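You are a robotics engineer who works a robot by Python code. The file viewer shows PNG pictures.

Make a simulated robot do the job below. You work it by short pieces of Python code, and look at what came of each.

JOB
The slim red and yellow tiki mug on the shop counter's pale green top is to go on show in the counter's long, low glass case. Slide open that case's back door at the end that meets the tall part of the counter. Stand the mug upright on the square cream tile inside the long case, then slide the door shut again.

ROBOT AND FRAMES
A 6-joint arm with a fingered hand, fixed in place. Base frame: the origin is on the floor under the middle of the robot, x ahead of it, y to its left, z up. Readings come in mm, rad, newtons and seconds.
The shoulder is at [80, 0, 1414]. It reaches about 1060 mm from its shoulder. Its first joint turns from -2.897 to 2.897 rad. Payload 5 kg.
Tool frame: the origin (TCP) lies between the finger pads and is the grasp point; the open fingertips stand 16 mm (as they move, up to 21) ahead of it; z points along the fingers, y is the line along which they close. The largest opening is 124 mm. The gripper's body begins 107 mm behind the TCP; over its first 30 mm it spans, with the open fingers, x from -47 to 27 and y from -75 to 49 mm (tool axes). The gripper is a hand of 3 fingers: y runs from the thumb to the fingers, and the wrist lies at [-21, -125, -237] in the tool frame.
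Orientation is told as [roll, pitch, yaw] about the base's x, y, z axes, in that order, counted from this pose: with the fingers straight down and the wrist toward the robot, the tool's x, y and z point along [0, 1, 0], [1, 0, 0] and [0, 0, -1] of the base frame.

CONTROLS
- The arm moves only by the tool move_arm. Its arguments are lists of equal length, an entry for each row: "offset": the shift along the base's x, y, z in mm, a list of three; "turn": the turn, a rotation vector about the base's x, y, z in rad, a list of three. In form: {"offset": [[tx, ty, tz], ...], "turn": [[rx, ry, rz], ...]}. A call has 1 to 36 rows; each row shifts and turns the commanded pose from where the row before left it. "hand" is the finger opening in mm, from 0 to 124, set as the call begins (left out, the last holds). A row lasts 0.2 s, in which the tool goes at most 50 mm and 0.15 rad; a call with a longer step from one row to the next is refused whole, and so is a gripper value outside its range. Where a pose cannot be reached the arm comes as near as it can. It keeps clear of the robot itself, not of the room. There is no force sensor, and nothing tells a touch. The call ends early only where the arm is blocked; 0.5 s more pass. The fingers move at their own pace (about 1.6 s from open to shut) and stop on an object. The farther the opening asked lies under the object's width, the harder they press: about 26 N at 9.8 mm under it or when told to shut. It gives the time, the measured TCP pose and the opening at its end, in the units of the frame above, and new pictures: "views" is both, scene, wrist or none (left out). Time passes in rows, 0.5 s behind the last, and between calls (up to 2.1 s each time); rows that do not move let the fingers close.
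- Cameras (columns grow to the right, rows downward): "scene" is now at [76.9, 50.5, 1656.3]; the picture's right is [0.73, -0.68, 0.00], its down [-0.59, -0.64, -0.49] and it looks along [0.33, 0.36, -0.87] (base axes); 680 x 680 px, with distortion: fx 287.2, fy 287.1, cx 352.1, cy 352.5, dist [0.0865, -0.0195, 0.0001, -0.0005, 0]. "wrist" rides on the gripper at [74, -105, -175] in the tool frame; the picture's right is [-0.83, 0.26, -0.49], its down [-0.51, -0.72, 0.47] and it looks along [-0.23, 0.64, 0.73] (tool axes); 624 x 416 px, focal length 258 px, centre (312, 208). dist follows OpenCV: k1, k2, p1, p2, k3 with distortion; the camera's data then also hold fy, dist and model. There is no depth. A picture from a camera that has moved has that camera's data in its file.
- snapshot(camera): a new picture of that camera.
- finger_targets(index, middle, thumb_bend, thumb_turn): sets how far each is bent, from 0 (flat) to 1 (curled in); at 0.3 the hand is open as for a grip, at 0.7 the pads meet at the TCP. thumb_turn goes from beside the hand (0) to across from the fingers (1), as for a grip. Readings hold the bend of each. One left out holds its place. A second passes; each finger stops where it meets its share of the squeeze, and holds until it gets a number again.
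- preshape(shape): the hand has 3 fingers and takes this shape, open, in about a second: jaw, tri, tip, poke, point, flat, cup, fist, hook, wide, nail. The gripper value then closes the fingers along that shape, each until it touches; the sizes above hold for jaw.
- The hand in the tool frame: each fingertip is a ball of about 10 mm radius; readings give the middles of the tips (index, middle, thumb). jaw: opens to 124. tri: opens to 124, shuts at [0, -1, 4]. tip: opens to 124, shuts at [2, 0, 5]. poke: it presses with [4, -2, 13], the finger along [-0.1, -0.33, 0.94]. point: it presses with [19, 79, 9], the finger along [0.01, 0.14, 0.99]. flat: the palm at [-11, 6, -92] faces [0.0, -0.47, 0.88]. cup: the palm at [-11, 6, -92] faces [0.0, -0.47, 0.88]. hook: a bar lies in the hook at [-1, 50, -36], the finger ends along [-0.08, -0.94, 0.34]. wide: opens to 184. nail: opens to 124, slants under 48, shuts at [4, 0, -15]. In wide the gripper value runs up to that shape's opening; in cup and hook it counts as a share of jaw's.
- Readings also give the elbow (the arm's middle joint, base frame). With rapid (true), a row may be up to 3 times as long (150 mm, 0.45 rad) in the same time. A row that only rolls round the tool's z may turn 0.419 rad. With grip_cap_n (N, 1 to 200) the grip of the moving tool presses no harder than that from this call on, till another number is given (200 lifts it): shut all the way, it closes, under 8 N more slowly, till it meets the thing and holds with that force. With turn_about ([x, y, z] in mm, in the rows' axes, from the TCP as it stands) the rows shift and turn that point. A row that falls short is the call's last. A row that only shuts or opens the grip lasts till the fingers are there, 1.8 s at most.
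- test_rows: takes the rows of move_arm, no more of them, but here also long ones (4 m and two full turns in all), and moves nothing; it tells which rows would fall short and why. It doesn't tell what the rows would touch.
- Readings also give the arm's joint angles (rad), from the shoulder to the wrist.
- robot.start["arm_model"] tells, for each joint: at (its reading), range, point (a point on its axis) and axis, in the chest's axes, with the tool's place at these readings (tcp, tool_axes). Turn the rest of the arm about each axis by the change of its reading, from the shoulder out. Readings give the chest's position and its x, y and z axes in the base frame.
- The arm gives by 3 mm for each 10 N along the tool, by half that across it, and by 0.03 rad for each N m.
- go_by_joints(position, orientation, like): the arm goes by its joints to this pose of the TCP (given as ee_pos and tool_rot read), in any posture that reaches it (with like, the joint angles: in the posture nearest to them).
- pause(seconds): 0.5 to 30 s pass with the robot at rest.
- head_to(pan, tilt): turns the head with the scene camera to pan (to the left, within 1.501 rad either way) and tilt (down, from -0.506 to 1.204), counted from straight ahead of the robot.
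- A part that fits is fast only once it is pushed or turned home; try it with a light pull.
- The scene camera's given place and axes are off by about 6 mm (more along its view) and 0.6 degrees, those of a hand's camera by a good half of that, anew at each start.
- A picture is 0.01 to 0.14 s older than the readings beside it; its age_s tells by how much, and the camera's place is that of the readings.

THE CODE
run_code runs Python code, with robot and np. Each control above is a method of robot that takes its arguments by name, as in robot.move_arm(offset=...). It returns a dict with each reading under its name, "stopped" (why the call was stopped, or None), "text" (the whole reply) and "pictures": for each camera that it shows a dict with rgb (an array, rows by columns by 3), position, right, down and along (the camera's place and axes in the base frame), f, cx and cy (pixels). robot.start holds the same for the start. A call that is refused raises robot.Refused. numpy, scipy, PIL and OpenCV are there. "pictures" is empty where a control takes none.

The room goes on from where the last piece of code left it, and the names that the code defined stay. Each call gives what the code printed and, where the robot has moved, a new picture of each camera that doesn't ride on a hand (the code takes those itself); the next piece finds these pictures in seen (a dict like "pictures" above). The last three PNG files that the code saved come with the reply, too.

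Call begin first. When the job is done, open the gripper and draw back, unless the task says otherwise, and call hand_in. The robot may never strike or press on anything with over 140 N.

Request:
begin()

```text
The code runs in /workdir/runs/start0.
t: 0.0
ee_pos: [706.5, 232.8, 1223.0]
tool_rot: [0.0, -0.001, -0.001]
finger_gap: 123.6
shape: jaw
bend: [0.3, 0.3, 0.3, 0.97]
fingertips: [[8.4, 71.3, 3.2], [-16.6, 71.4, 4.6], [-0.9, -72.6, 1.2]]
joint angles: [-0.4, 0.82, 0.0, 1.812, -0.262, -2.011, 0.211]
elbow: [382.9, 125.9, 1155.8]
chest position: [-0.4, -0.2, 1413.9]
chest axes: [[1.0, -0.0004, 0.0], [0.0004, 1.0, 0.0], [0.0, 0.0, 1.0]]
head pan, tilt: [0.822, 1.058]
at 0 s; pictures: scene
```

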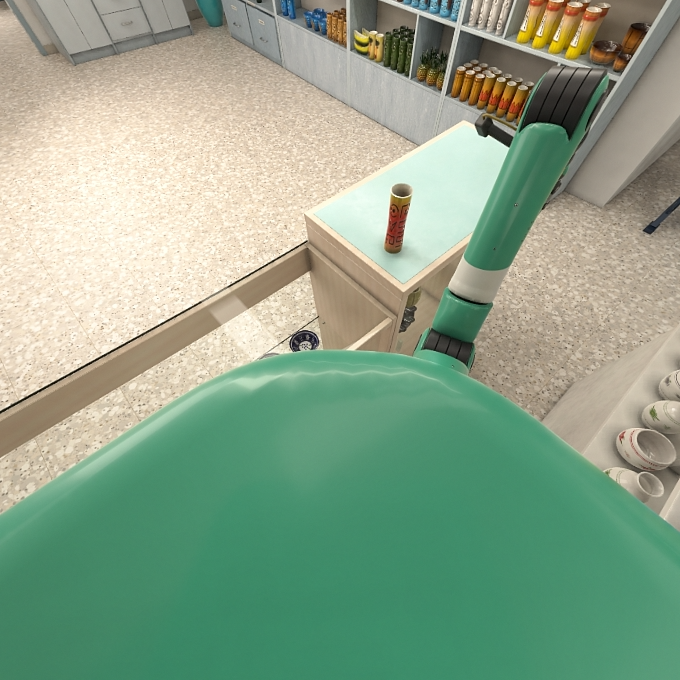

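```python
import numpy as np, cv2
from PIL import Image
s=robot.start
for k,v in s.items():
    if k!='pictures': print(k, v)
for c,p in s['pictures'].items():
    print(c,{k:v for k,v in p.items() if k!='rgb'})
r=robot.snapshot(camera='wrist')
print(r['text'])
p=r['pictures']['wrist']; print({k:v for k,v in p.items() if k!='rgb'})
Image.fromarray(p['rgb']).resize((1248,832),Image.LANCZOS).save('w.png')
Image.fromarray(s['pictures']['scene']['rgb']).resize((1360,1360),Image.LANCZOS).save('s.png')
```

```text
stopped None
text t: 0.0
ee_pos: [706.5, 232.8, 1223.0]
tool_rot: [0.0, -0.001, -0.001]
finger_gap: 123.6
shape: jaw
bend: [0.3, 0.3, 0.3, 0.97]
fingertips: [[8.4, 71.3, 3.2], [-16.6, 71.4, 4.6], [-0.9, -72.6, 1.2]]
joint angles: [-0.4, 0.82, 0.0, 1.812, -0.262, -2.011, 0.211]
elbow: [382.9, 125.9, 1155.8]
chest position: [-0.4, -0.2, 1413.9]
chest axes: [[1.0, -0.0004, 0.0], [0.0004, 1.0, 0.0], [0.0, 0.0, 1.0]]
head pan, tilt: [0.822, 1.058]
t 0.0
ee_pos [706.5, 232.8, 1223.0]
tool_rot [0.0, -0.001, -0.001]
finger_gap 123.6
shape jaw
bend [0.3, 0.3, 0.3, 0.97]
fingertips [[8.4, 71.3, 3.2], [-16.6, 71.4, 4.6], [-0.9, -72.6, 1.2]]
joint angles [-0.4, 0.82, 0.0, 1.812, -0.262, -2.011, 0.211]
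elbow [382.9, 125.9, 1155.8]
chest position [-0.4, -0.2, 1413.9]
chest axes [[1.0, -0.0004, 0.0], [0.0004, 1.0, 0.0], [0.0, 0.0, 1.0]]
head pan, tilt [0.822, 1.058]
arm_model {'at': [-0.39933, 0.82048, 0.0, 1.81183, -0.26197, -2.0101, 0.21171], 'range': [[-2.86234, 2.86234], [-1.15192, 2.16421], [0.0, 0.0], [0.03491, 2.56563], [-2.86234, 2.86234], [-2.00713, 0.95993], [-3.00197, 3.00197]], 'point': [[80.0, 0.0, 106.9], [80.0, 0.0, 0.2], [163.9, 35.4, -84.7], [384.5, 128.5, -253.8], [469.3, 164.3, -170.3], [581.7, 211.7, 48.2], [623.9, 211.7, -7.6]], 'axis': [[0.0, 0.0, -1.0], [0.3888, -0.9213, 0.0], [0.0, 0.0, 0.0], [0.3888, -0.9213, 0.0], [0.4491, 0.1895, 0.8731], [0.1672, -0.9778, 0.1263], [0.6034, 0.0002, -0.7975]], 'slides': [False, False, False, False, False, False, False], 'tcp': [707.0, 233.1, -189.0], 'tool_axes': [[0.0004, 1.0, 0.0005], [1.0, -0.0004, 0.002], [0.002, 0.0005, -1.0]]}
scene {'position': array([  76.9,   50.5, 1656.3]), 'right': array([ 0.7324, -0.6809,  0.    ]), 'down': array([-0.5932, -0.6381, -0.4909]), 'along': array([ 0.3342,  0.3596, -0.8712]), 'f': 287.2, 'cx': 352.1, 'cy': 352.5, 'fy': 287.1, 'dist': array([ 0.0865, -0.0195,  0.0001, -0.0005,  0.    ]), 'model': 'radial', 'age_s': 0.033}
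wrist {'position': array([ 601.6,  305.6, 1399.6]), 'right': array([ 0.2599, -0.8307,  0.4924]), 'down': array([-0.7211, -0.5062, -0.4731]), 'along': array([ 0.6423, -0.2321, -0.7305]), 'f': 258.1, 'cx': 312.0, 'cy': 208.0, 'age_s': 0.041}
taken
{'position': array([ 601.6,  305.6, 1399.6]), 'right': array([ 0.2599, -0.8307,  0.4924]), 'down': array([-0.7211, -0.5062, -0.4731]), 'along': array([ 0.6423, -0.2321, -0.7305]), 'f': 258.1, 'cx': 312.0, 'cy': 208.0, 'age_s': 0.041}
at 0 s; pictures: w.png, s.png
```

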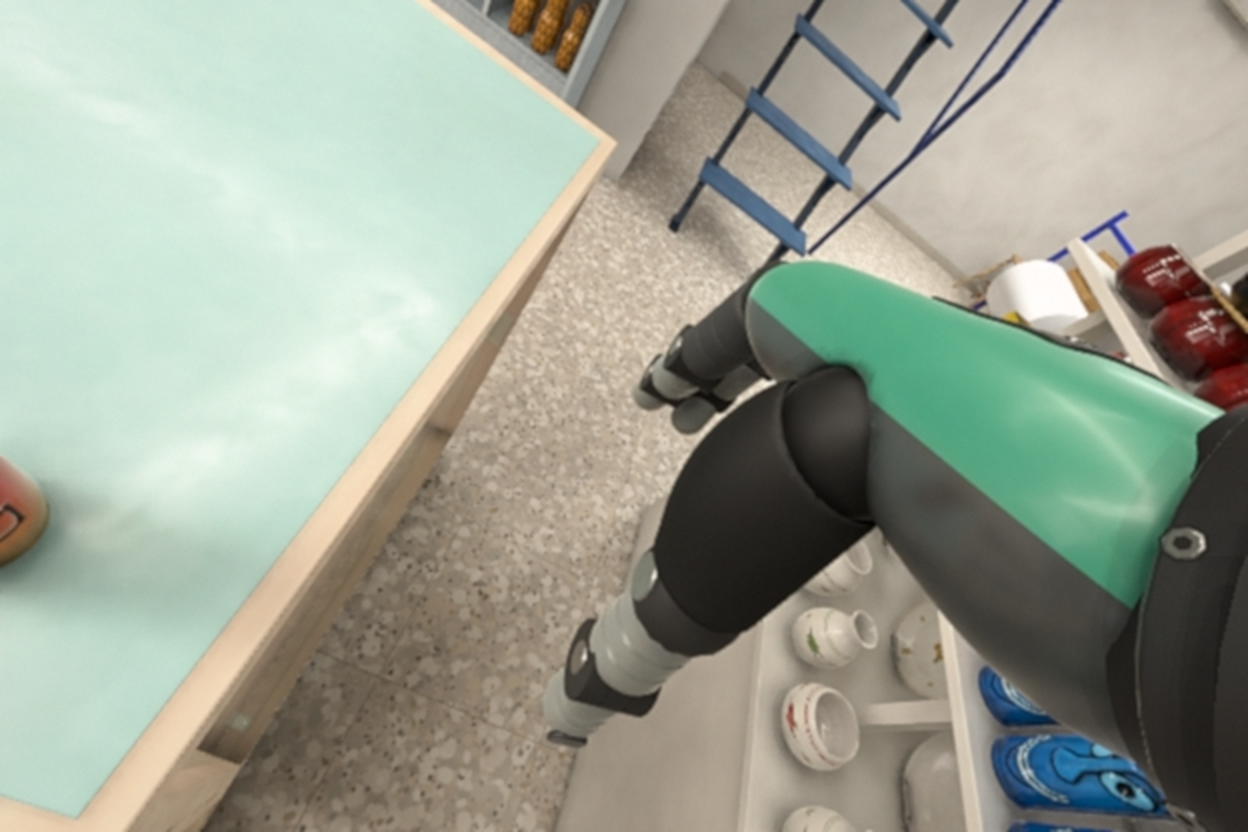

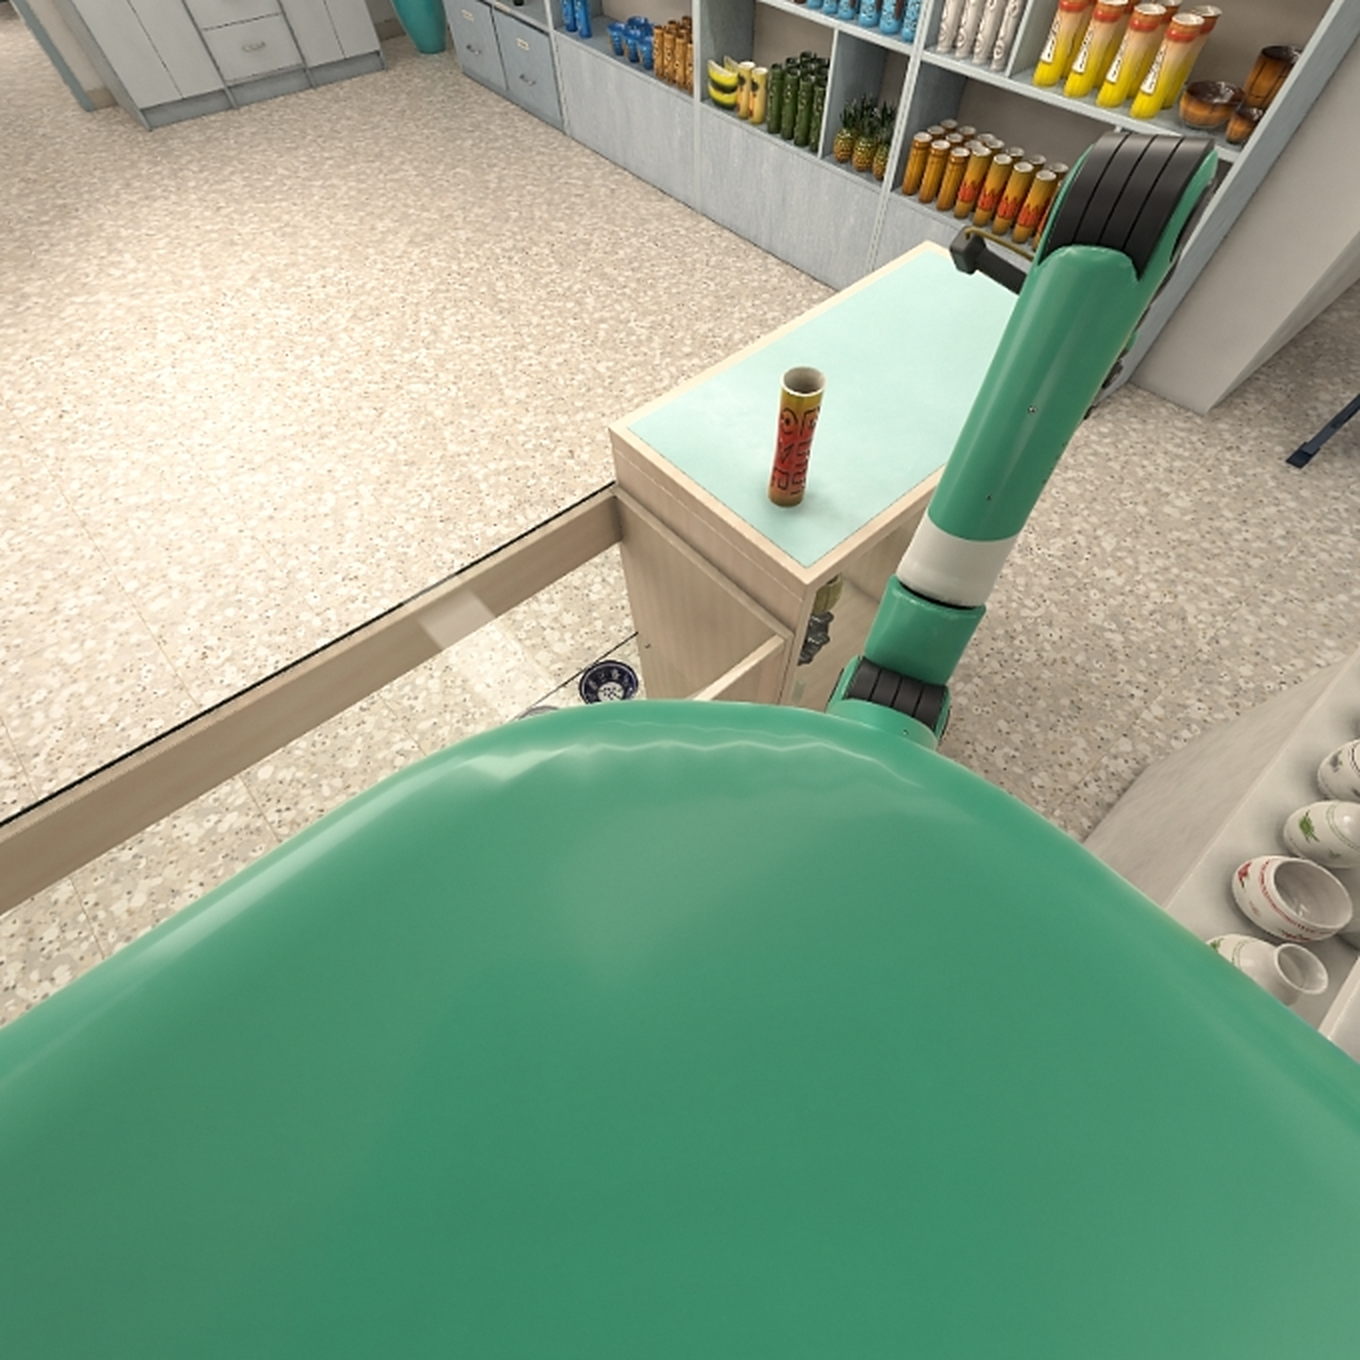

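```python
import pickle
P={}
def keep(name,p,scale=2):
    P[name]=p
    im=Image.fromarray(p['rgb'])
    im.resize((int(im.width*scale),int(im.height*scale)),Image.LANCZOS).save(name+'.png')
    print(name,{k:(np.round(v,4).tolist() if isinstance(v,np.ndarray) else v) for k,v in p.items() if k!='rgb'})
P['s0']=s['pictures']['scene']; P['w0']=p
r=robot.head_to(pan=1.5,tilt=0.9); keep('s1',r['pictures']['scene'],1.5)
r=robot.head_to(pan=0.0,tilt=0.9); keep('s2',r['pictures']['scene'],1.5)
r=robot.head_to(pan=-1.3,tilt=0.7); keep('s3',r['pictures']['scene'],1.5)
```

```text
s1 {'position': [35.7, 78.9, 1667.8], 'right': [0.9974, -0.0717, 0.0], 'down': [-0.0563, -0.7826, -0.6199], 'along': [0.0444, 0.6183, -0.7847], 'f': 287.2, 'cx': 352.1, 'cy': 352.5, 'fy': 287.1, 'dist': [0.0865, -0.0195, 0.0001, -0.0005, 0.0], 'model': 'radial', 'age_s': 0.044}
s2 {'position': [109.1, -0.0, 1667.8], 'right': [-0.0009, -1.0, 0.0], 'down': [-0.7846, 0.0007, -0.62], 'along': [0.62, -0.0006, -0.7846], 'f': 287.2, 'cx': 352.1, 'cy': 352.5, 'fy': 287.1, 'dist': [0.0865, -0.0195, 0.0001, -0.0005, 0.0], 'model': 'radial', 'age_s': 0.034}
s3 {'position': [53.8, -86.2, 1685.0], 'right': [-0.964, -0.2659, 0.0], 'down': [-0.1712, 0.6205, -0.7653], 'along': [0.2035, -0.7377, -0.6437], 'f': 287.2, 'cx': 352.1, 'cy': 352.5, 'fy': 287.1, 'dist': [0.0865, -0.0195, 0.0001, -0.0005, 0.0], 'model': 'radial', 'age_s': 0.029}
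at 5 s; pictures: scene, s1.png, s2.png, s3.png
```

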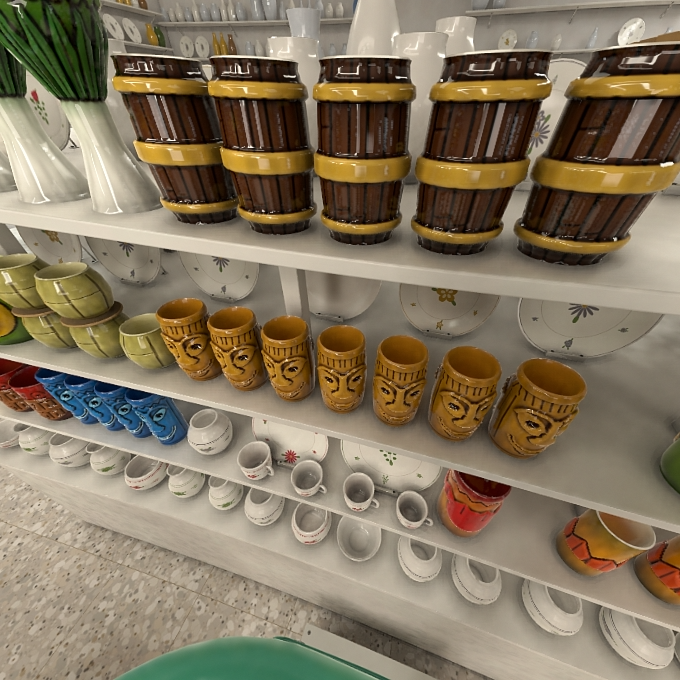

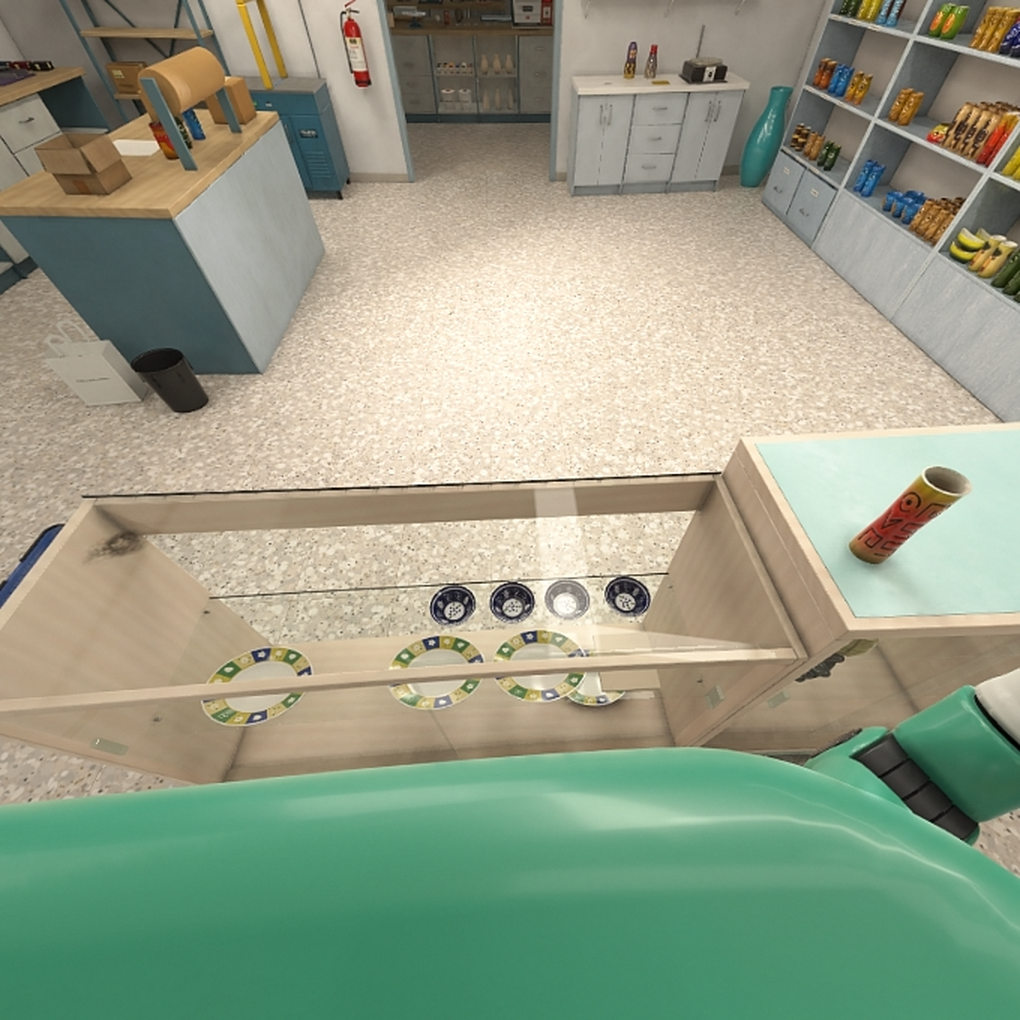

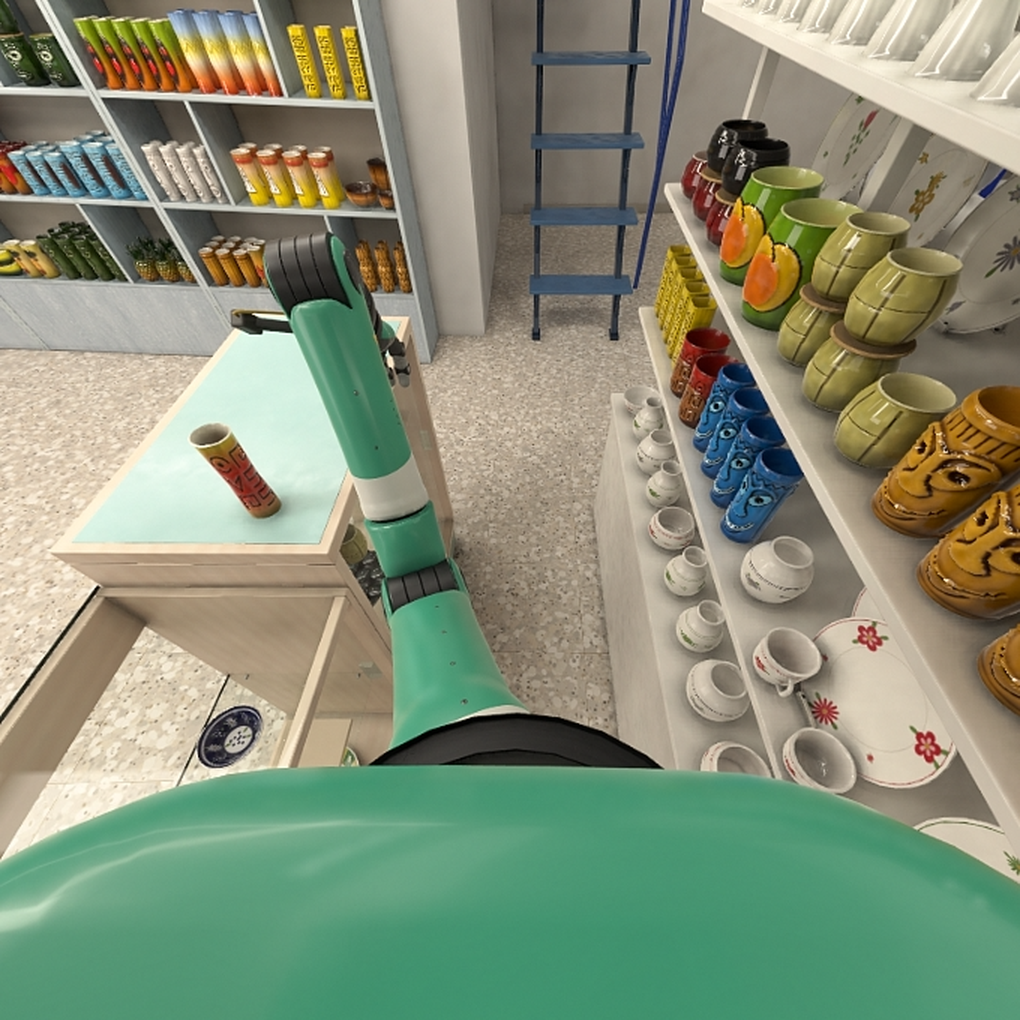

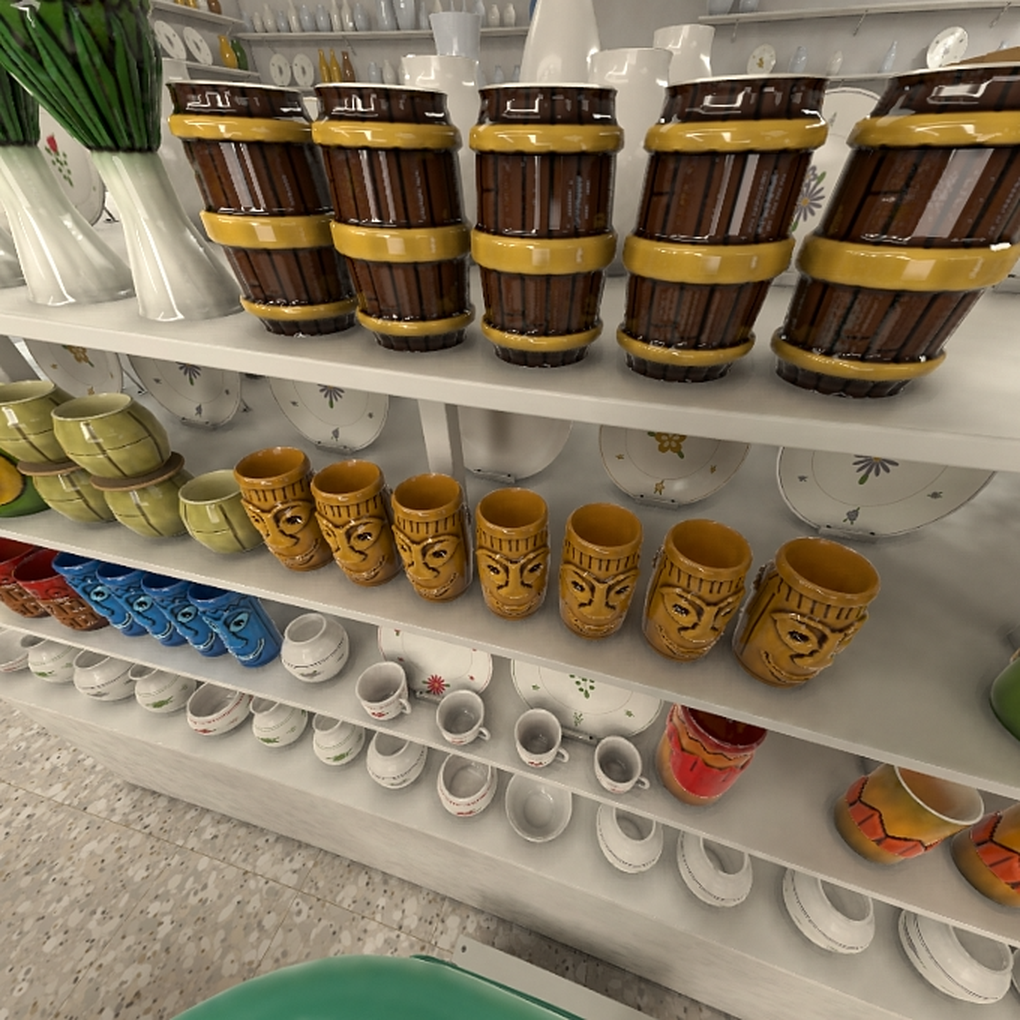

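```python
def Kd(p):
    K=np.array([[p['f'],0,p['cx']],[0,p.get('fy',p['f']),p['cy']],[0,0,1.]])
    d=np.array(p.get('dist',np.zeros(5)),float)
    return K,d
def Rc(p): return np.array([p['right'],p['down'],p['along']],float)
def ray(p,u,v):
    K,d=Kd(p)
    x=cv2.undistortPointsIter(np.array([[[u,v]]],float),K,d,None,None,(cv2.TERM_CRITERIA_COUNT|cv2.TERM_CRITERIA_EPS,100,1e-9))[0,0]
    w=Rc(p).T@np.array([x[0],x[1],1.]); return np.array(p['position'],float),w/np.linalg.norm(w)
def proj(p,X):
    K,d=Kd(p); X=np.atleast_2d(np.array(X,float))
    c=(X-np.array(p['position']))@Rc(p).T
    uv,_=cv2.projectPoints(c,np.zeros(3),np.zeros(3),K,d); return uv[:,0]
def onplane(p,u,v,axis,val):
    o,w=ray(p,u,v); return o+w*(val-o[axis])/w[axis]
def tri(*obs):
    A=np.zeros((3,3));b=np.zeros(3);rs=[]
    for n,u,v in obs:
        o,w=ray(P[n],u,v);M=np.eye(3)-np.outer(w,w);A+=M;b+=M@o;rs.append((o,w))
    X=np.linalg.solve(A,b)
    return np.round(X,1),[round(float(np.linalg.norm(np.cross(X-o,w))),1) for o,w in rs]
from PIL import ImageDraw
def crop(name,x0,y0,x1,y1,sc=None,out=None,pts=None,grid=20,lines=None,gain=None):
    p=P[name]; im=Image.fromarray(p['rgb']).crop((x0,y0,x1,y1))
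    if sc is None: sc=max(1,int(1200/max(x1-x0,y1-y0)))
    im=im.resize((int(im.width*sc),int(im.height*sc)),Image.BICUBIC)
    if gain:
        a=np.array(im).astype(float); lo,hi=np.percentile(a,[1,99]); im=Image.fromarray(np.clip((a-lo)/(hi-lo)*255,0,255).astype(np.uint8))
    d=ImageDraw.Draw(im)
    T=lambda u,v:((u-x0+.5)*sc,(v-y0+.5)*sc)
    if grid:
        for u in range((x0//grid+1)*grid,x1,grid):
            x=T(u,0)[0]; d.line([x,0,x,8],fill=(255,0,0)); d.text((x+2,8),str(u),fill=(255,0,0))
            for v in range((y0//grid+1)*grid,y1,grid):
                y=T(0,v)[1]; d.ellipse([x-1,y-1,x+1,y+1],fill=(255,0,0))
        for v in range((y0//grid+1)*grid,y1,grid):
            y=T(0,v)[1]; d.line([0,y,8,y],fill=(255,0,0)); d.text((10,y-4),str(v),fill=(255,0,0))
    if pts is not None:
        for u,v in proj(p,pts):
            x,y=T(u,v); d.ellipse([x-4,y-4,x+4,y+4],outline=(0,0,255))
    if lines is not None:
        for a,b in lines:
            X=np.linspace(a,b,40); X=X[((X-p['position'])@p['along'])>30]
            if len(X)>1: d.line([T(*q) for q in proj(p,X)],fill=(0,0,255))
    im.save((out or name+'_c')+'.png')
r=robot.head_to(pan=1.0,tilt=0.6); keep('s4',r['pictures']['scene'],1.5)
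crop('s1',340,290,660,530)
crop('s2',0,260,320,540)
crop('s0',260,160,500,400)
```

```text
s4 {'position': [80.6, 78.4, 1694.1], 'right': [0.8399, -0.5427, 0.0], 'down': [-0.3062, -0.474, -0.8256], 'along': [0.448, 0.6934, -0.5643], 'f': 287.2, 'cx': 352.1, 'cy': 352.5, 'fy': 287.1, 'dist': [0.0865, -0.0195, 0.0001, -0.0005, 0.0], 'model': 'radial', 'age_s': 0.048}
at 8 s; pictures: scene, s1_c.png, s2_c.png, s0_c.png
```

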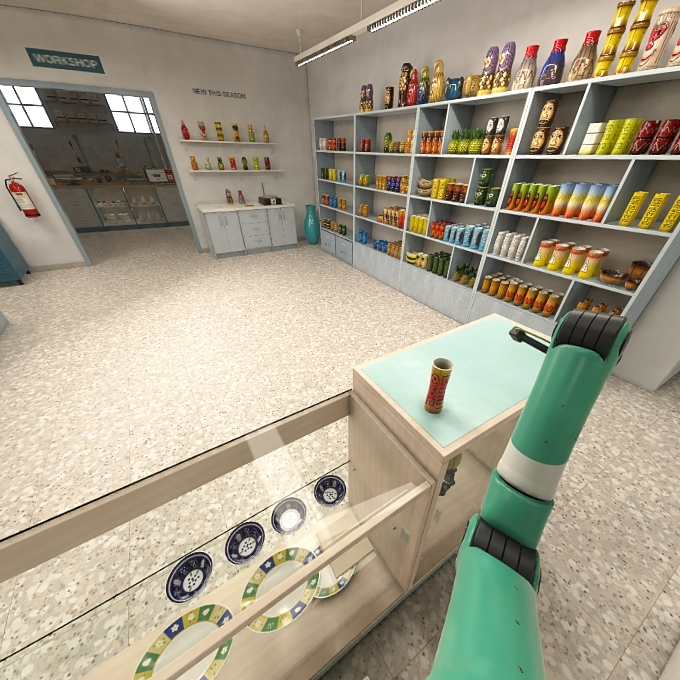

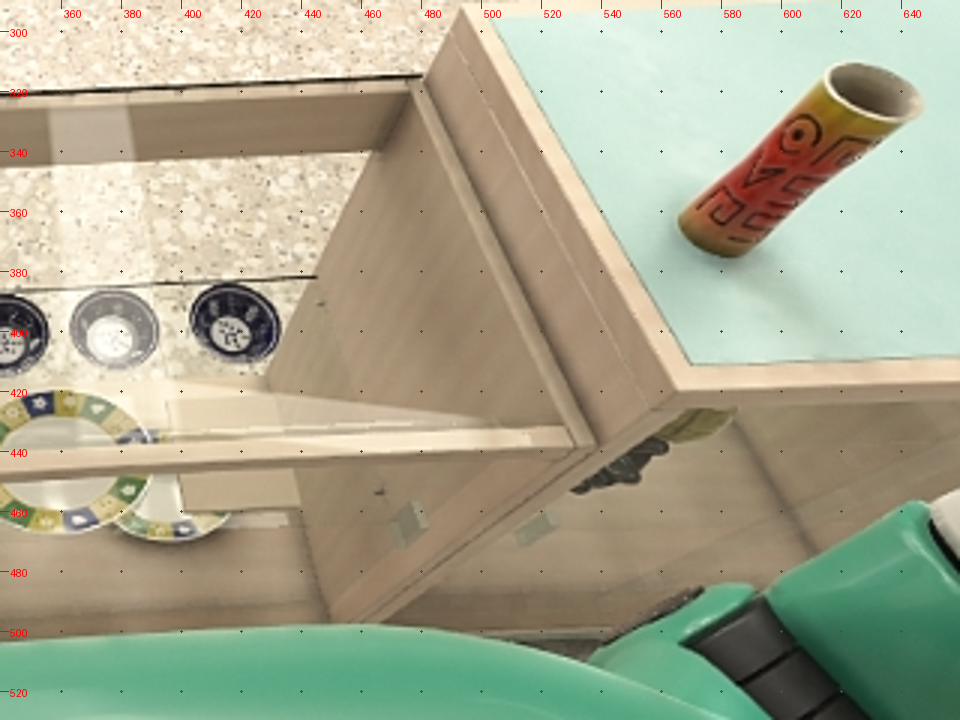

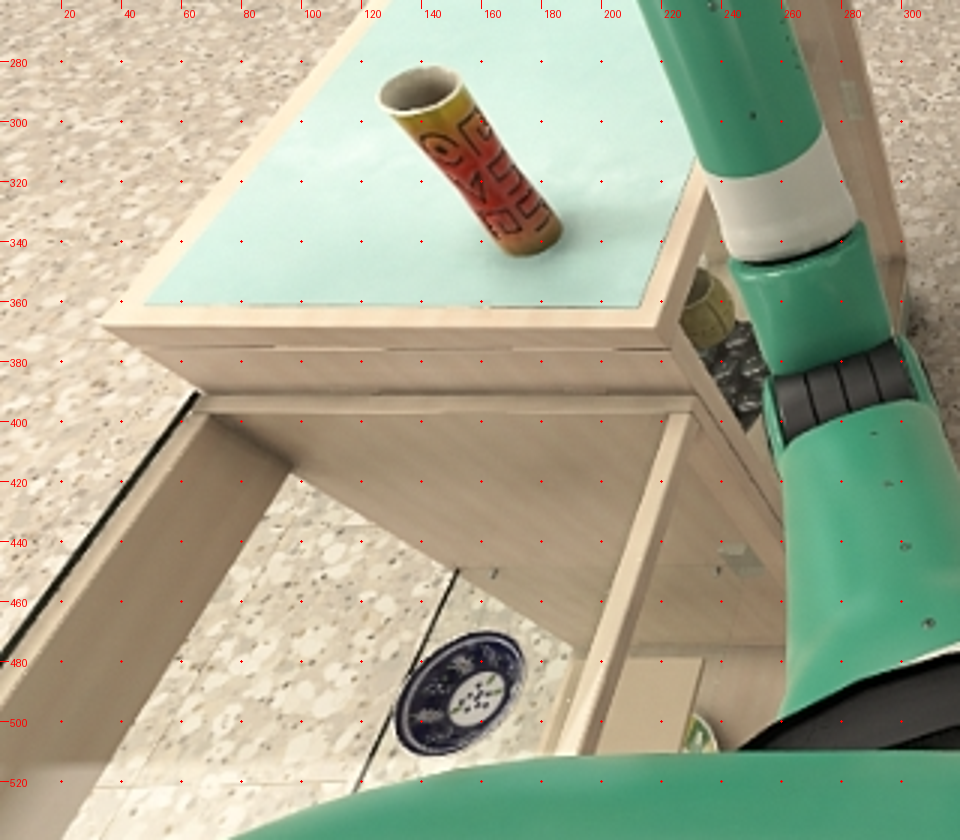

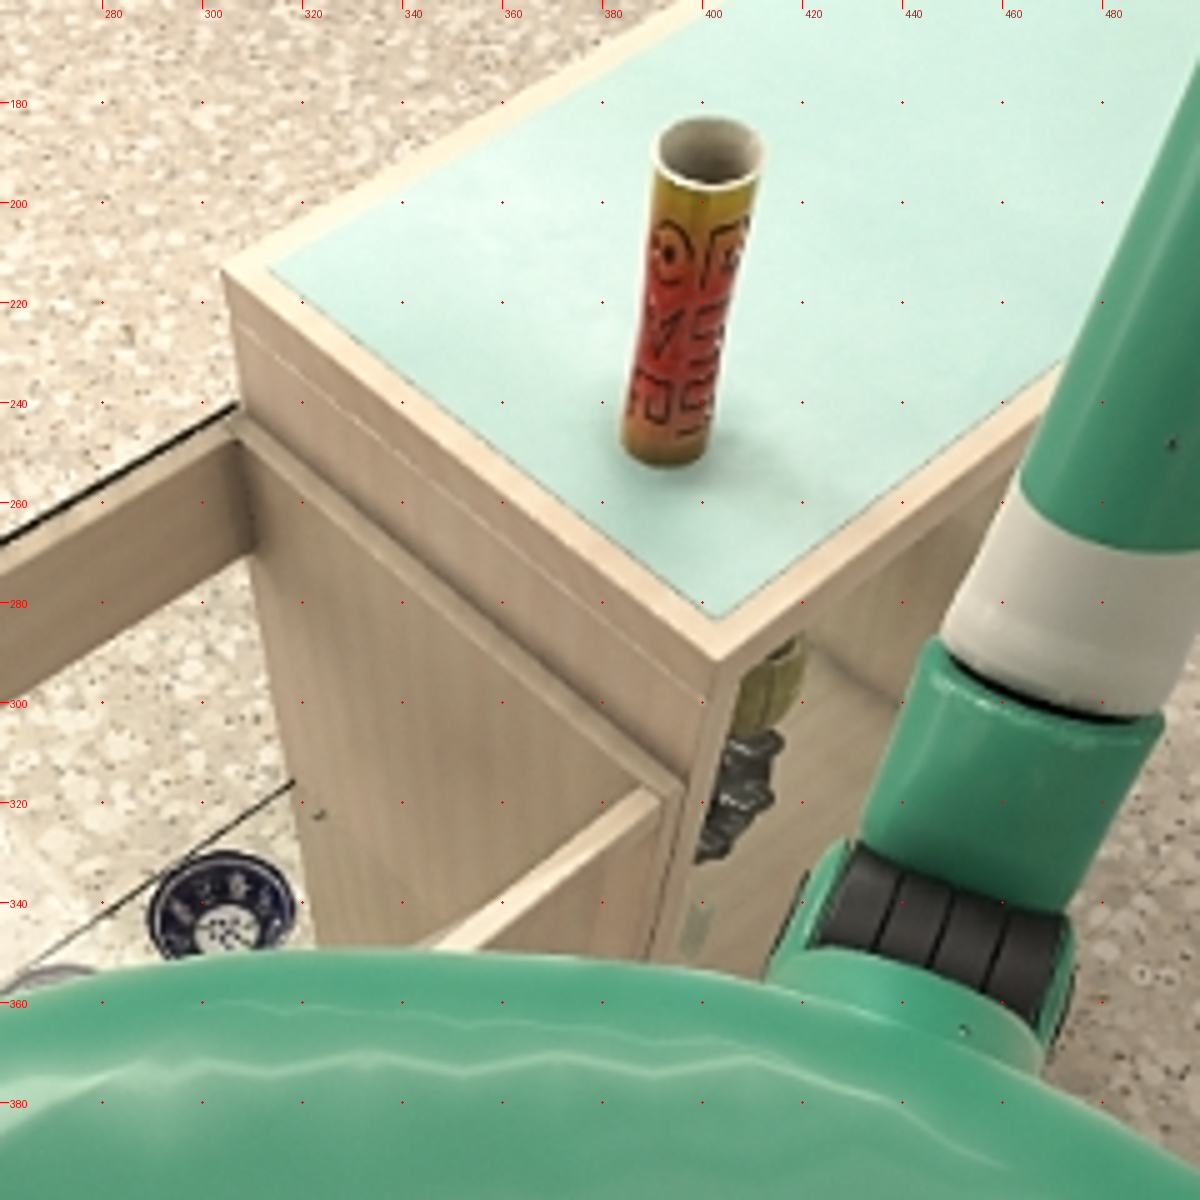

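```python
r=robot.head_to(pan=1.5,tilt=0.68); keep('s5',r['pictures']['scene'],1.5)
r=robot.head_to(pan=0.3,tilt=0.68); keep('s6',r['pictures']['scene'],1.5)
crop('s4',240,440,480,680)
crop('s5',330,400,630,680)
crop('s6',60,380,360,680)
```

```text
s5 {'position': [36.4, 90.0, 1686.6], 'right': [0.9975, -0.0708, 0.0], 'down': [-0.0446, -0.6283, -0.7767], 'along': [0.055, 0.7748, -0.6299], 'f': 287.2, 'cx': 352.1, 'cy': 352.5, 'fy': 287.1, 'dist': [0.0865, -0.0195, 0.0001, -0.0005, 0.0], 'model': 'radial', 'age_s': 0.038}
s6 {'position': [116.2, 26.8, 1686.6], 'right': [0.2967, -0.955, 0.0], 'down': [-0.6015, -0.1869, -0.7767], 'along': [0.7417, 0.2304, -0.6299], 'f': 287.2, 'cx': 352.1, 'cy': 352.5, 'fy': 287.1, 'dist': [0.0865, -0.0195, 0.0001, -0.0005, 0.0], 'model': 'radial', 'age_s': 0.03}
at 11 s; pictures: scene, s4_c.png, s5_c.png, s6_c.png
```

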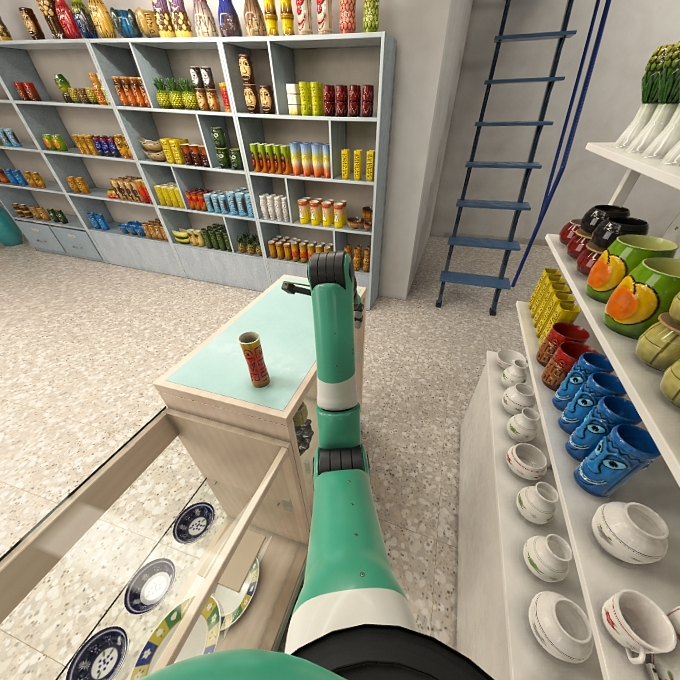

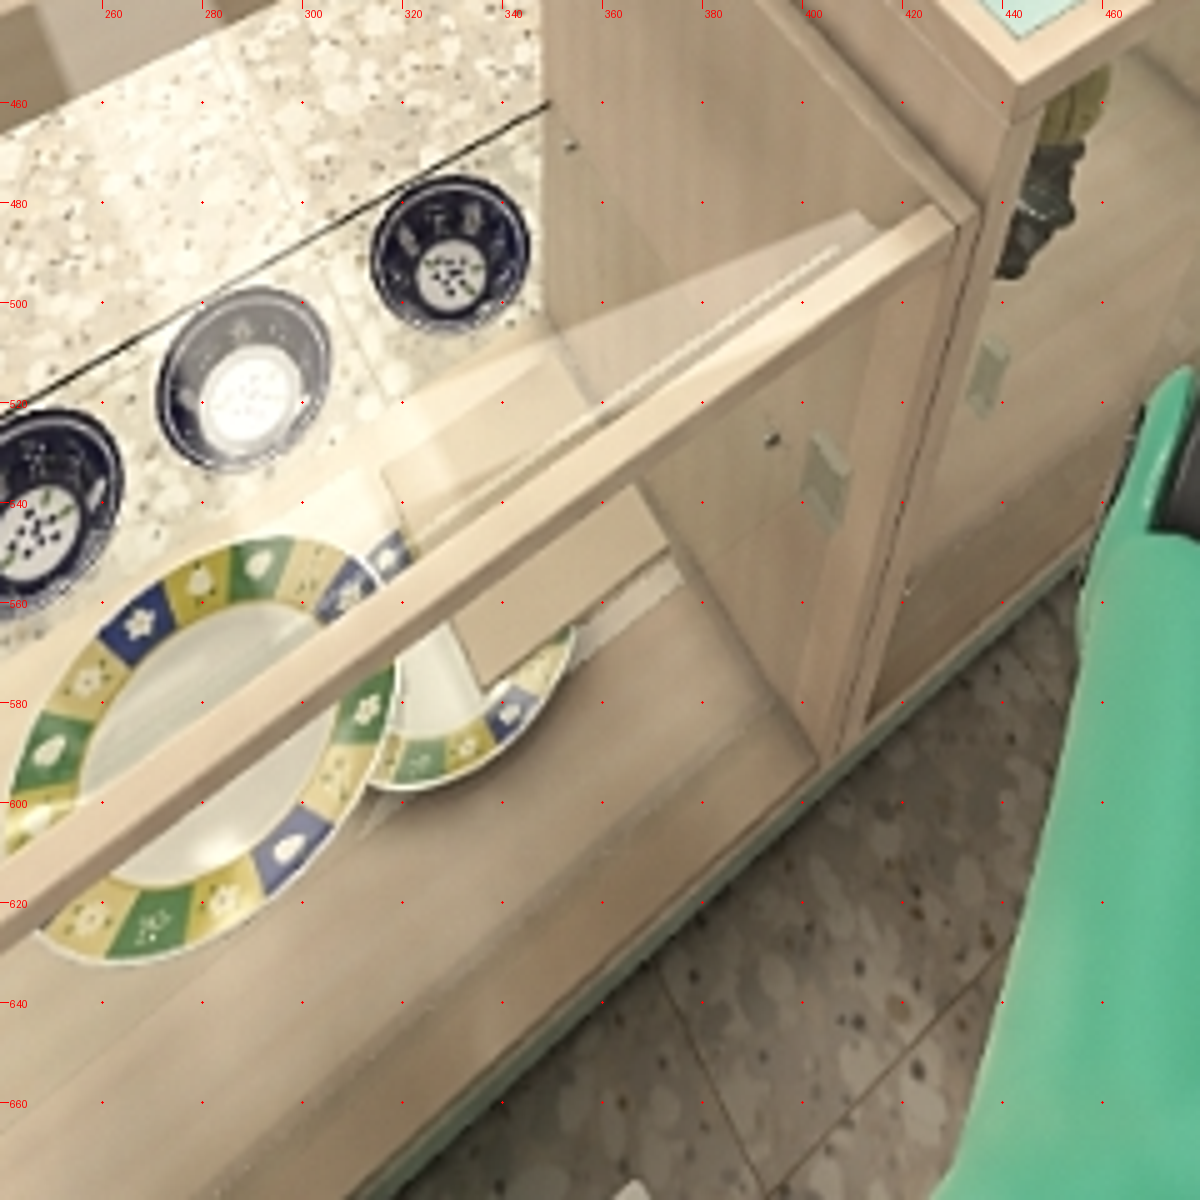

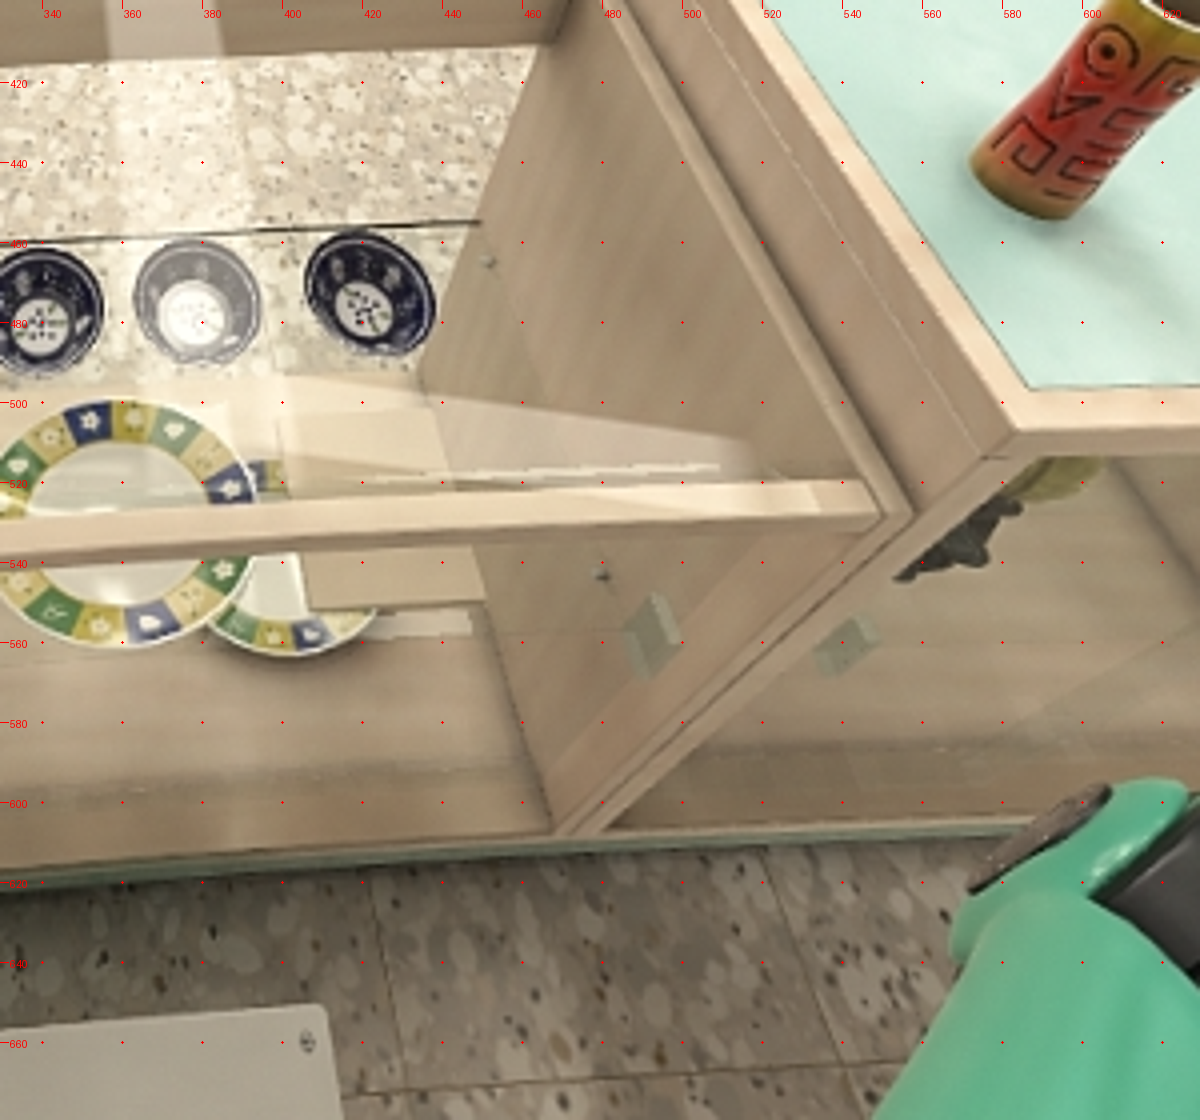

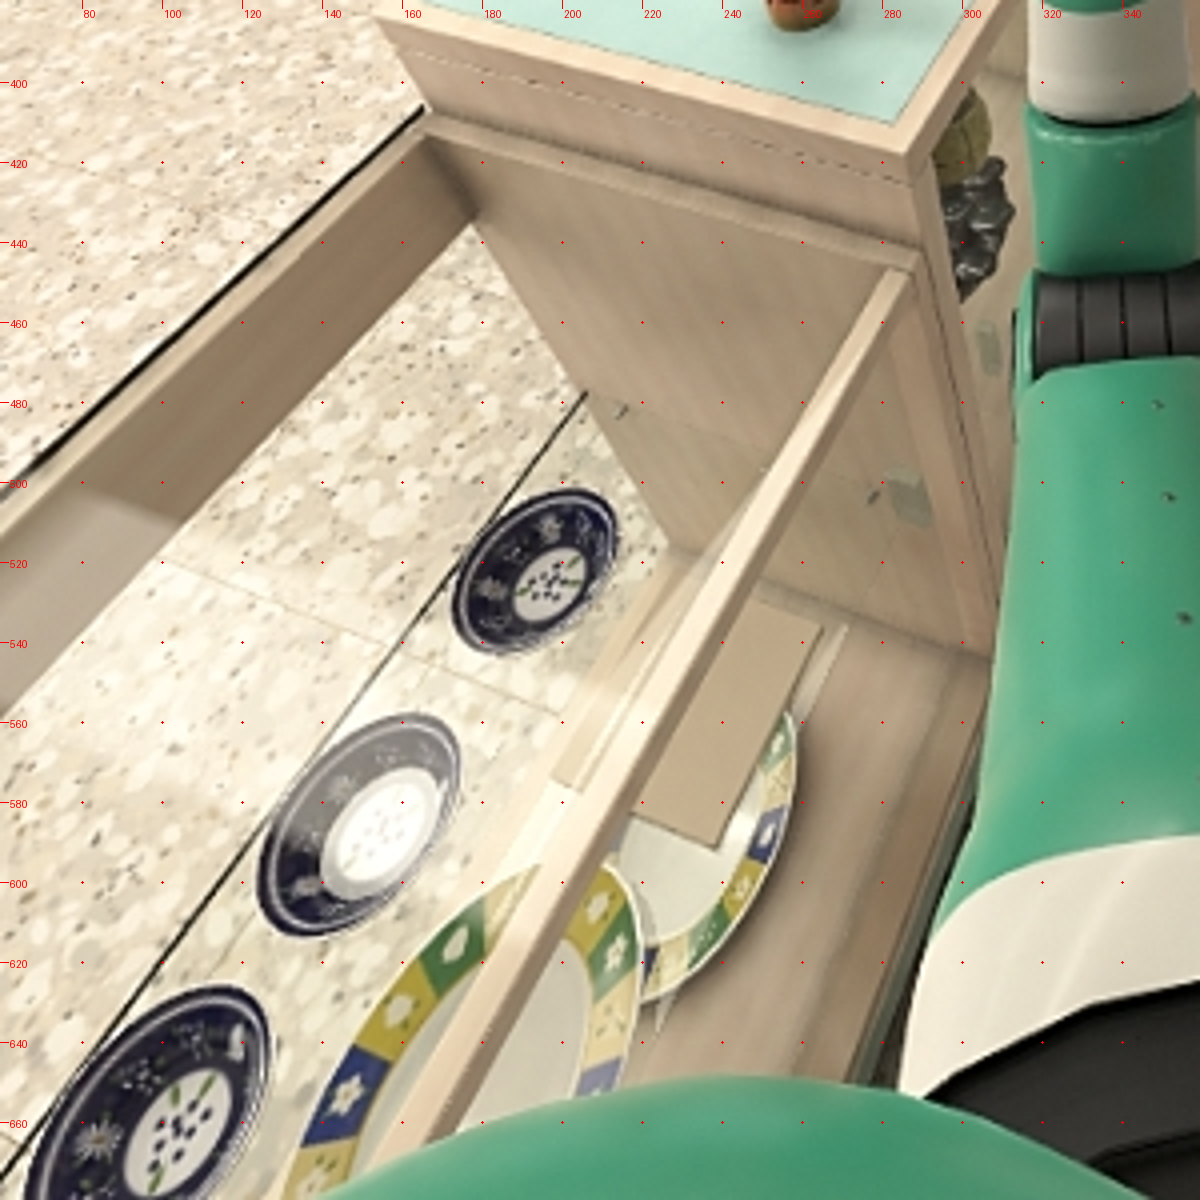

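```python
print('green corner',tri(('s0',403,283),('s1',570,411),('s2',213,361.5),('s4',443.5,447),('s5',586.5,496),('s6',283,410),('w0',39,408)))
print('green corner scene only',tri(('s0',403,283),('s1',570,411),('s2',213,361.5),('s4',443.5,447),('s5',586.5,496),('s6',283,410)))
print('outer corner',tri(('s0',403,291),('s1',566,420),('s2',218,368),('s4',443,456),('s5',584,507),('s6',286,418)))
print('case corner',tri(('s0',396,316),('s1',538,438),('s2',230,391),('s4',435,481),('s5',558,528),('s6',289,442)))
print('tab',tri(('s1',476,464),('s2',246,445),('s4',405,535),('s5',492.5,558),('s6',287,504)))
print('tile near R',tri(('s1',440,458),('s2',233,479),('s4',373,549),('s5',450.5,549),('s6',265,536)))
print('tile near L',tri(('s1',401,459.5),('s4',336,577),('s5',407,551.5),('s6',238.5,591)))
print('mug top',tri(('s0',401,190),('s1',630,320),('s2',140,289.5)))
print('bottom corner',tri(('s4',403,592),('s5',468,608),('s1',450,497)))
```

```text
green corner (array([ 559.4,  363.7, 1049.8]), [4.5, 4.4, 6.8, 4.3, 7.3, 5.2, 3.2])
green corner scene only (array([ 567.6,  369.6, 1039. ]), [4.7, 4.4, 6.5, 4.2, 7.4, 4.9])
outer corner (array([ 539.4,  345.3, 1047.9]), [4.6, 4.8, 7.1, 5.5, 7.4, 3.7])
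case corner (array([531.6, 345.8, 943.9]), [3.5, 6.2, 8.1, 4.5, 8.7, 6.3])
tab (array([497.5, 384.7, 611.8]), [4.3, 12.2, 3.8, 7.6, 2.6])
tile near R (array([424.5, 457.6, 463.1]), [3.4, 10.7, 5.9, 8.6, 6.2])
tile near L (array([269. , 468.8, 430.3]), [0.9, 3.5, 5.9, 7.1])
mug top (array([ 639.4,  478.8, 1222.8]), [2.6, 5.0, 2.8])
bottom corner (array([447.5, 320.9, 380.6]), [6.0, 8.5, 7.8])
at 11 s; pictures: none, as the robot has not moved
```

```python
from scipy.spatial.transform import Rotation as Rot
from scipy.optimize import least_squares
np.set_printoptions(suppress=True,precision=3,linewidth=160)
AM=s['arm_model']; q0=np.array(AM['at']); QR=np.array(AM['range']); PT=np.array(AM['point']); AX=np.array(AM['axis'])
CH=np.array(s['chest position']); CA=np.array(s['chest axes']).T
R0=np.array([[0,1,0],[1,0,0],[0,0,-1.]]).T
def rotm(a,t):
    a=a/np.linalg.norm(a); K=np.array([[0,-a[2],a[1]],[a[2],0,-a[0]],[-a[1],a[0],0]]); return np.eye(3)+np.sin(t)*K+(1-np.cos(t))*K@K
def fk(q,full=False):
    R=np.eye(3);t=np.zeros(3);pts=[];axs=[]
    for i in range(7):
        pts.append(CH+CA@(R@PT[i]+t)); axs.append(CA@R@AX[i])
        if i==2: continue
        Ri=rotm(AX[i],q[i]-q0[i]); t=t+R@(PT[i]-Ri@PT[i]); R=R@Ri
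    p=CH+CA@(R@np.array(AM['tcp'])+t); Rt=CA@R@np.array(AM['tool_axes']).T
    return (p,Rt,np.array(pts),np.array(axs)) if full else (p,Rt)
def rpy2R(rpy): return Rot.from_euler('xyz',rpy).as_matrix()@R0
def R2rpy(R): return Rot.from_matrix(R@R0.T).as_euler('xyz')
IDX=[0,1,3,4,5,6]
def ik(p,R,qi,margin=0.0):
    lo=QR[IDX,0]+margin;hi=QR[IDX,1]-margin
    def f(x):
        q=np.zeros(7);q[IDX]=x;pp,RR=fk(q)
        return np.r_[pp-p,300*Rot.from_matrix(RR@R.T).as_rotvec()]
    r=least_squares(f,np.clip(np.array(qi)[IDX],lo+1e-4,hi-1e-4),bounds=(lo,hi),max_nfev=60)
    q=np.zeros(7);q[IDX]=r.x;return q,float(np.linalg.norm(r.fun))
print(fk(q0,True))
for q in [np.zeros(7)]:
    print(fk(q,True))
CAMT=np.array([74,-105,-175.]);
Rt=rpy2R(s['tool_rot']); CAMR=Rt.T@Rc(P['w0']).T; CAMT=Rt.T@(P['w0']['position']-np.array(s['ee_pos']))
print(CAMR,CAMT)
print({k:v for k,v in r.items() if k not in('pictures','text')})
```

```text
(array([ 706.693,  232.617, 1224.9  ]), array([[ 0.001,  1.   ,  0.002],
       [ 1.   , -0.001,  0.   ],
       [ 0.001,  0.002, -1.   ]]), array([[  79.6  ,   -0.232, 1520.8  ],
       [  79.6  ,   -0.232, 1414.1  ],
       [ 163.514,   35.134, 1329.2  ],
       [ 384.151,  128.146, 1160.1  ],
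       [ 468.966,  163.912, 1243.6  ],
       [ 581.385,  211.267, 1462.1  ],
       [ 623.585,  211.25 , 1406.3  ]]), array([[ 0.   ,  0.   , -1.   ],
       [ 0.388, -0.921,  0.   ],
       [ 0.   ,  0.   ,  0.   ],
       [ 0.388, -0.921,  0.   ],
       [ 0.449,  0.189,  0.873],
       [ 0.167, -0.978,  0.126],
       [ 0.603, -0.   , -0.797]]))
(array([ 36.36 ,  21.107, 366.355]), array([[ 0.   ,  0.799, -0.602],
       [ 1.   , -0.   ,  0.   ],
       [ 0.   , -0.602, -0.799]]), array([[  79.6  ,   -0.232, 1520.8  ],
       [  79.6  ,   -0.232, 1414.1  ],
       [  79.591,   -0.238, 1289.599],
       [ 119.166,   -0.25 ,  999.151],
       [  79.511,   -0.222,  881.37 ],
       [  79.529,   -0.253,  631.124],
       [  79.521,   -0.258,  561.164]]), array([[ 0.,  0., -1.],
       [-0., -1.,  0.],
       [ 0.,  0.,  0.],
       [-0., -1.,  0.],
       [ 0., -0., -1.],
       [-0., -1., -0.],
       [ 0.,  0., -1.]]))
[[-0.83  -0.507 -0.231]
 [ 0.261 -0.721  0.642]
 [-0.492  0.472  0.731]] [  72.695 -104.796 -176.705]
{'stopped': None, 't': 11.0, 'ee_pos': [706.5, 232.8, 1223.0], 'tool_rot': [0.0, -0.001, -0.001], 'finger_gap': 123.6, 'shape': 'jaw', 'bend': [0.3, 0.3, 0.3, 0.97], 'fingertips': [[8.4, 71.3, 3.2], [-16.6, 71.4, 4.6], [-0.9, -72.6, 1.2]], 'joint angles': [-0.4, 0.82, 0.0, 1.812, -0.262, -2.011, 0.211], 'elbow': [382.9, 125.9, 1155.8], 'chest position': [-0.4, -0.2, 1413.9], 'chest axes': [[1.0, -0.0004, 0.0], [0.0004, 1.0, 0.0], [0.0, 0.0, 1.0]], 'head pan, tilt': [0.302, 0.681]}
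at 11 s; pictures: none, as the robot has not moved
```

```python
def edge_yz(*obs):
    A=np.zeros((2,2));b=np.zeros(2)
    for n,u,v in obs:
        o,w=ray(P[n],u,v);o=o[1:];w=w[1:]/np.linalg.norm(w[1:]);M=np.eye(2)-np.outer(w,w);A+=M;b+=M@o
    return np.linalg.solve(A,b)
print('mid shelf',edge_yz(('s2',625,461),('s3',340,437),('s3',0,352),('w0',560,195)))
print('mid shelf',edge_yz(('s2',625,461),('s3',340,437),('s3',0,352)))
print('low shelf',edge_yz(('s2',513,505),('s3',340,516),('w0',476,350)))
print('bottom shelf',edge_yz(('s2',427,480),('s3',340,566),('w0',374,370)))
print('top shelf',edge_yz(('s2',680,113),('s3',340,266),('s6',680,180)))
print(tri(('s2',443,122),('s6',546,236),('w0',535,121)))
print(onplane(P['s5'],410,651,2,200),onplane(P['s3'],308,625,2,200),tri(('s5',410,651),('s3',308,625)))
```

```text
mid shelf [-376.829 1241.902]
mid shelf [-354.491 1273.009]
low shelf [-337.679  979.47 ]
bottom shelf [-280.899  687.322]
top shelf [-318.514 1579.33 ]
(array([1562.8, -364.3, 1284.2]), [13.9, 3.0, 11.0])
[251.348 249.516 200.   ] [ 265.357 -245.688  200.   ] (array([ -72.6,    2.2, 2505.6]), [9.4, 9.4])
at 11 s; pictures: none, as the robot has not moved
```

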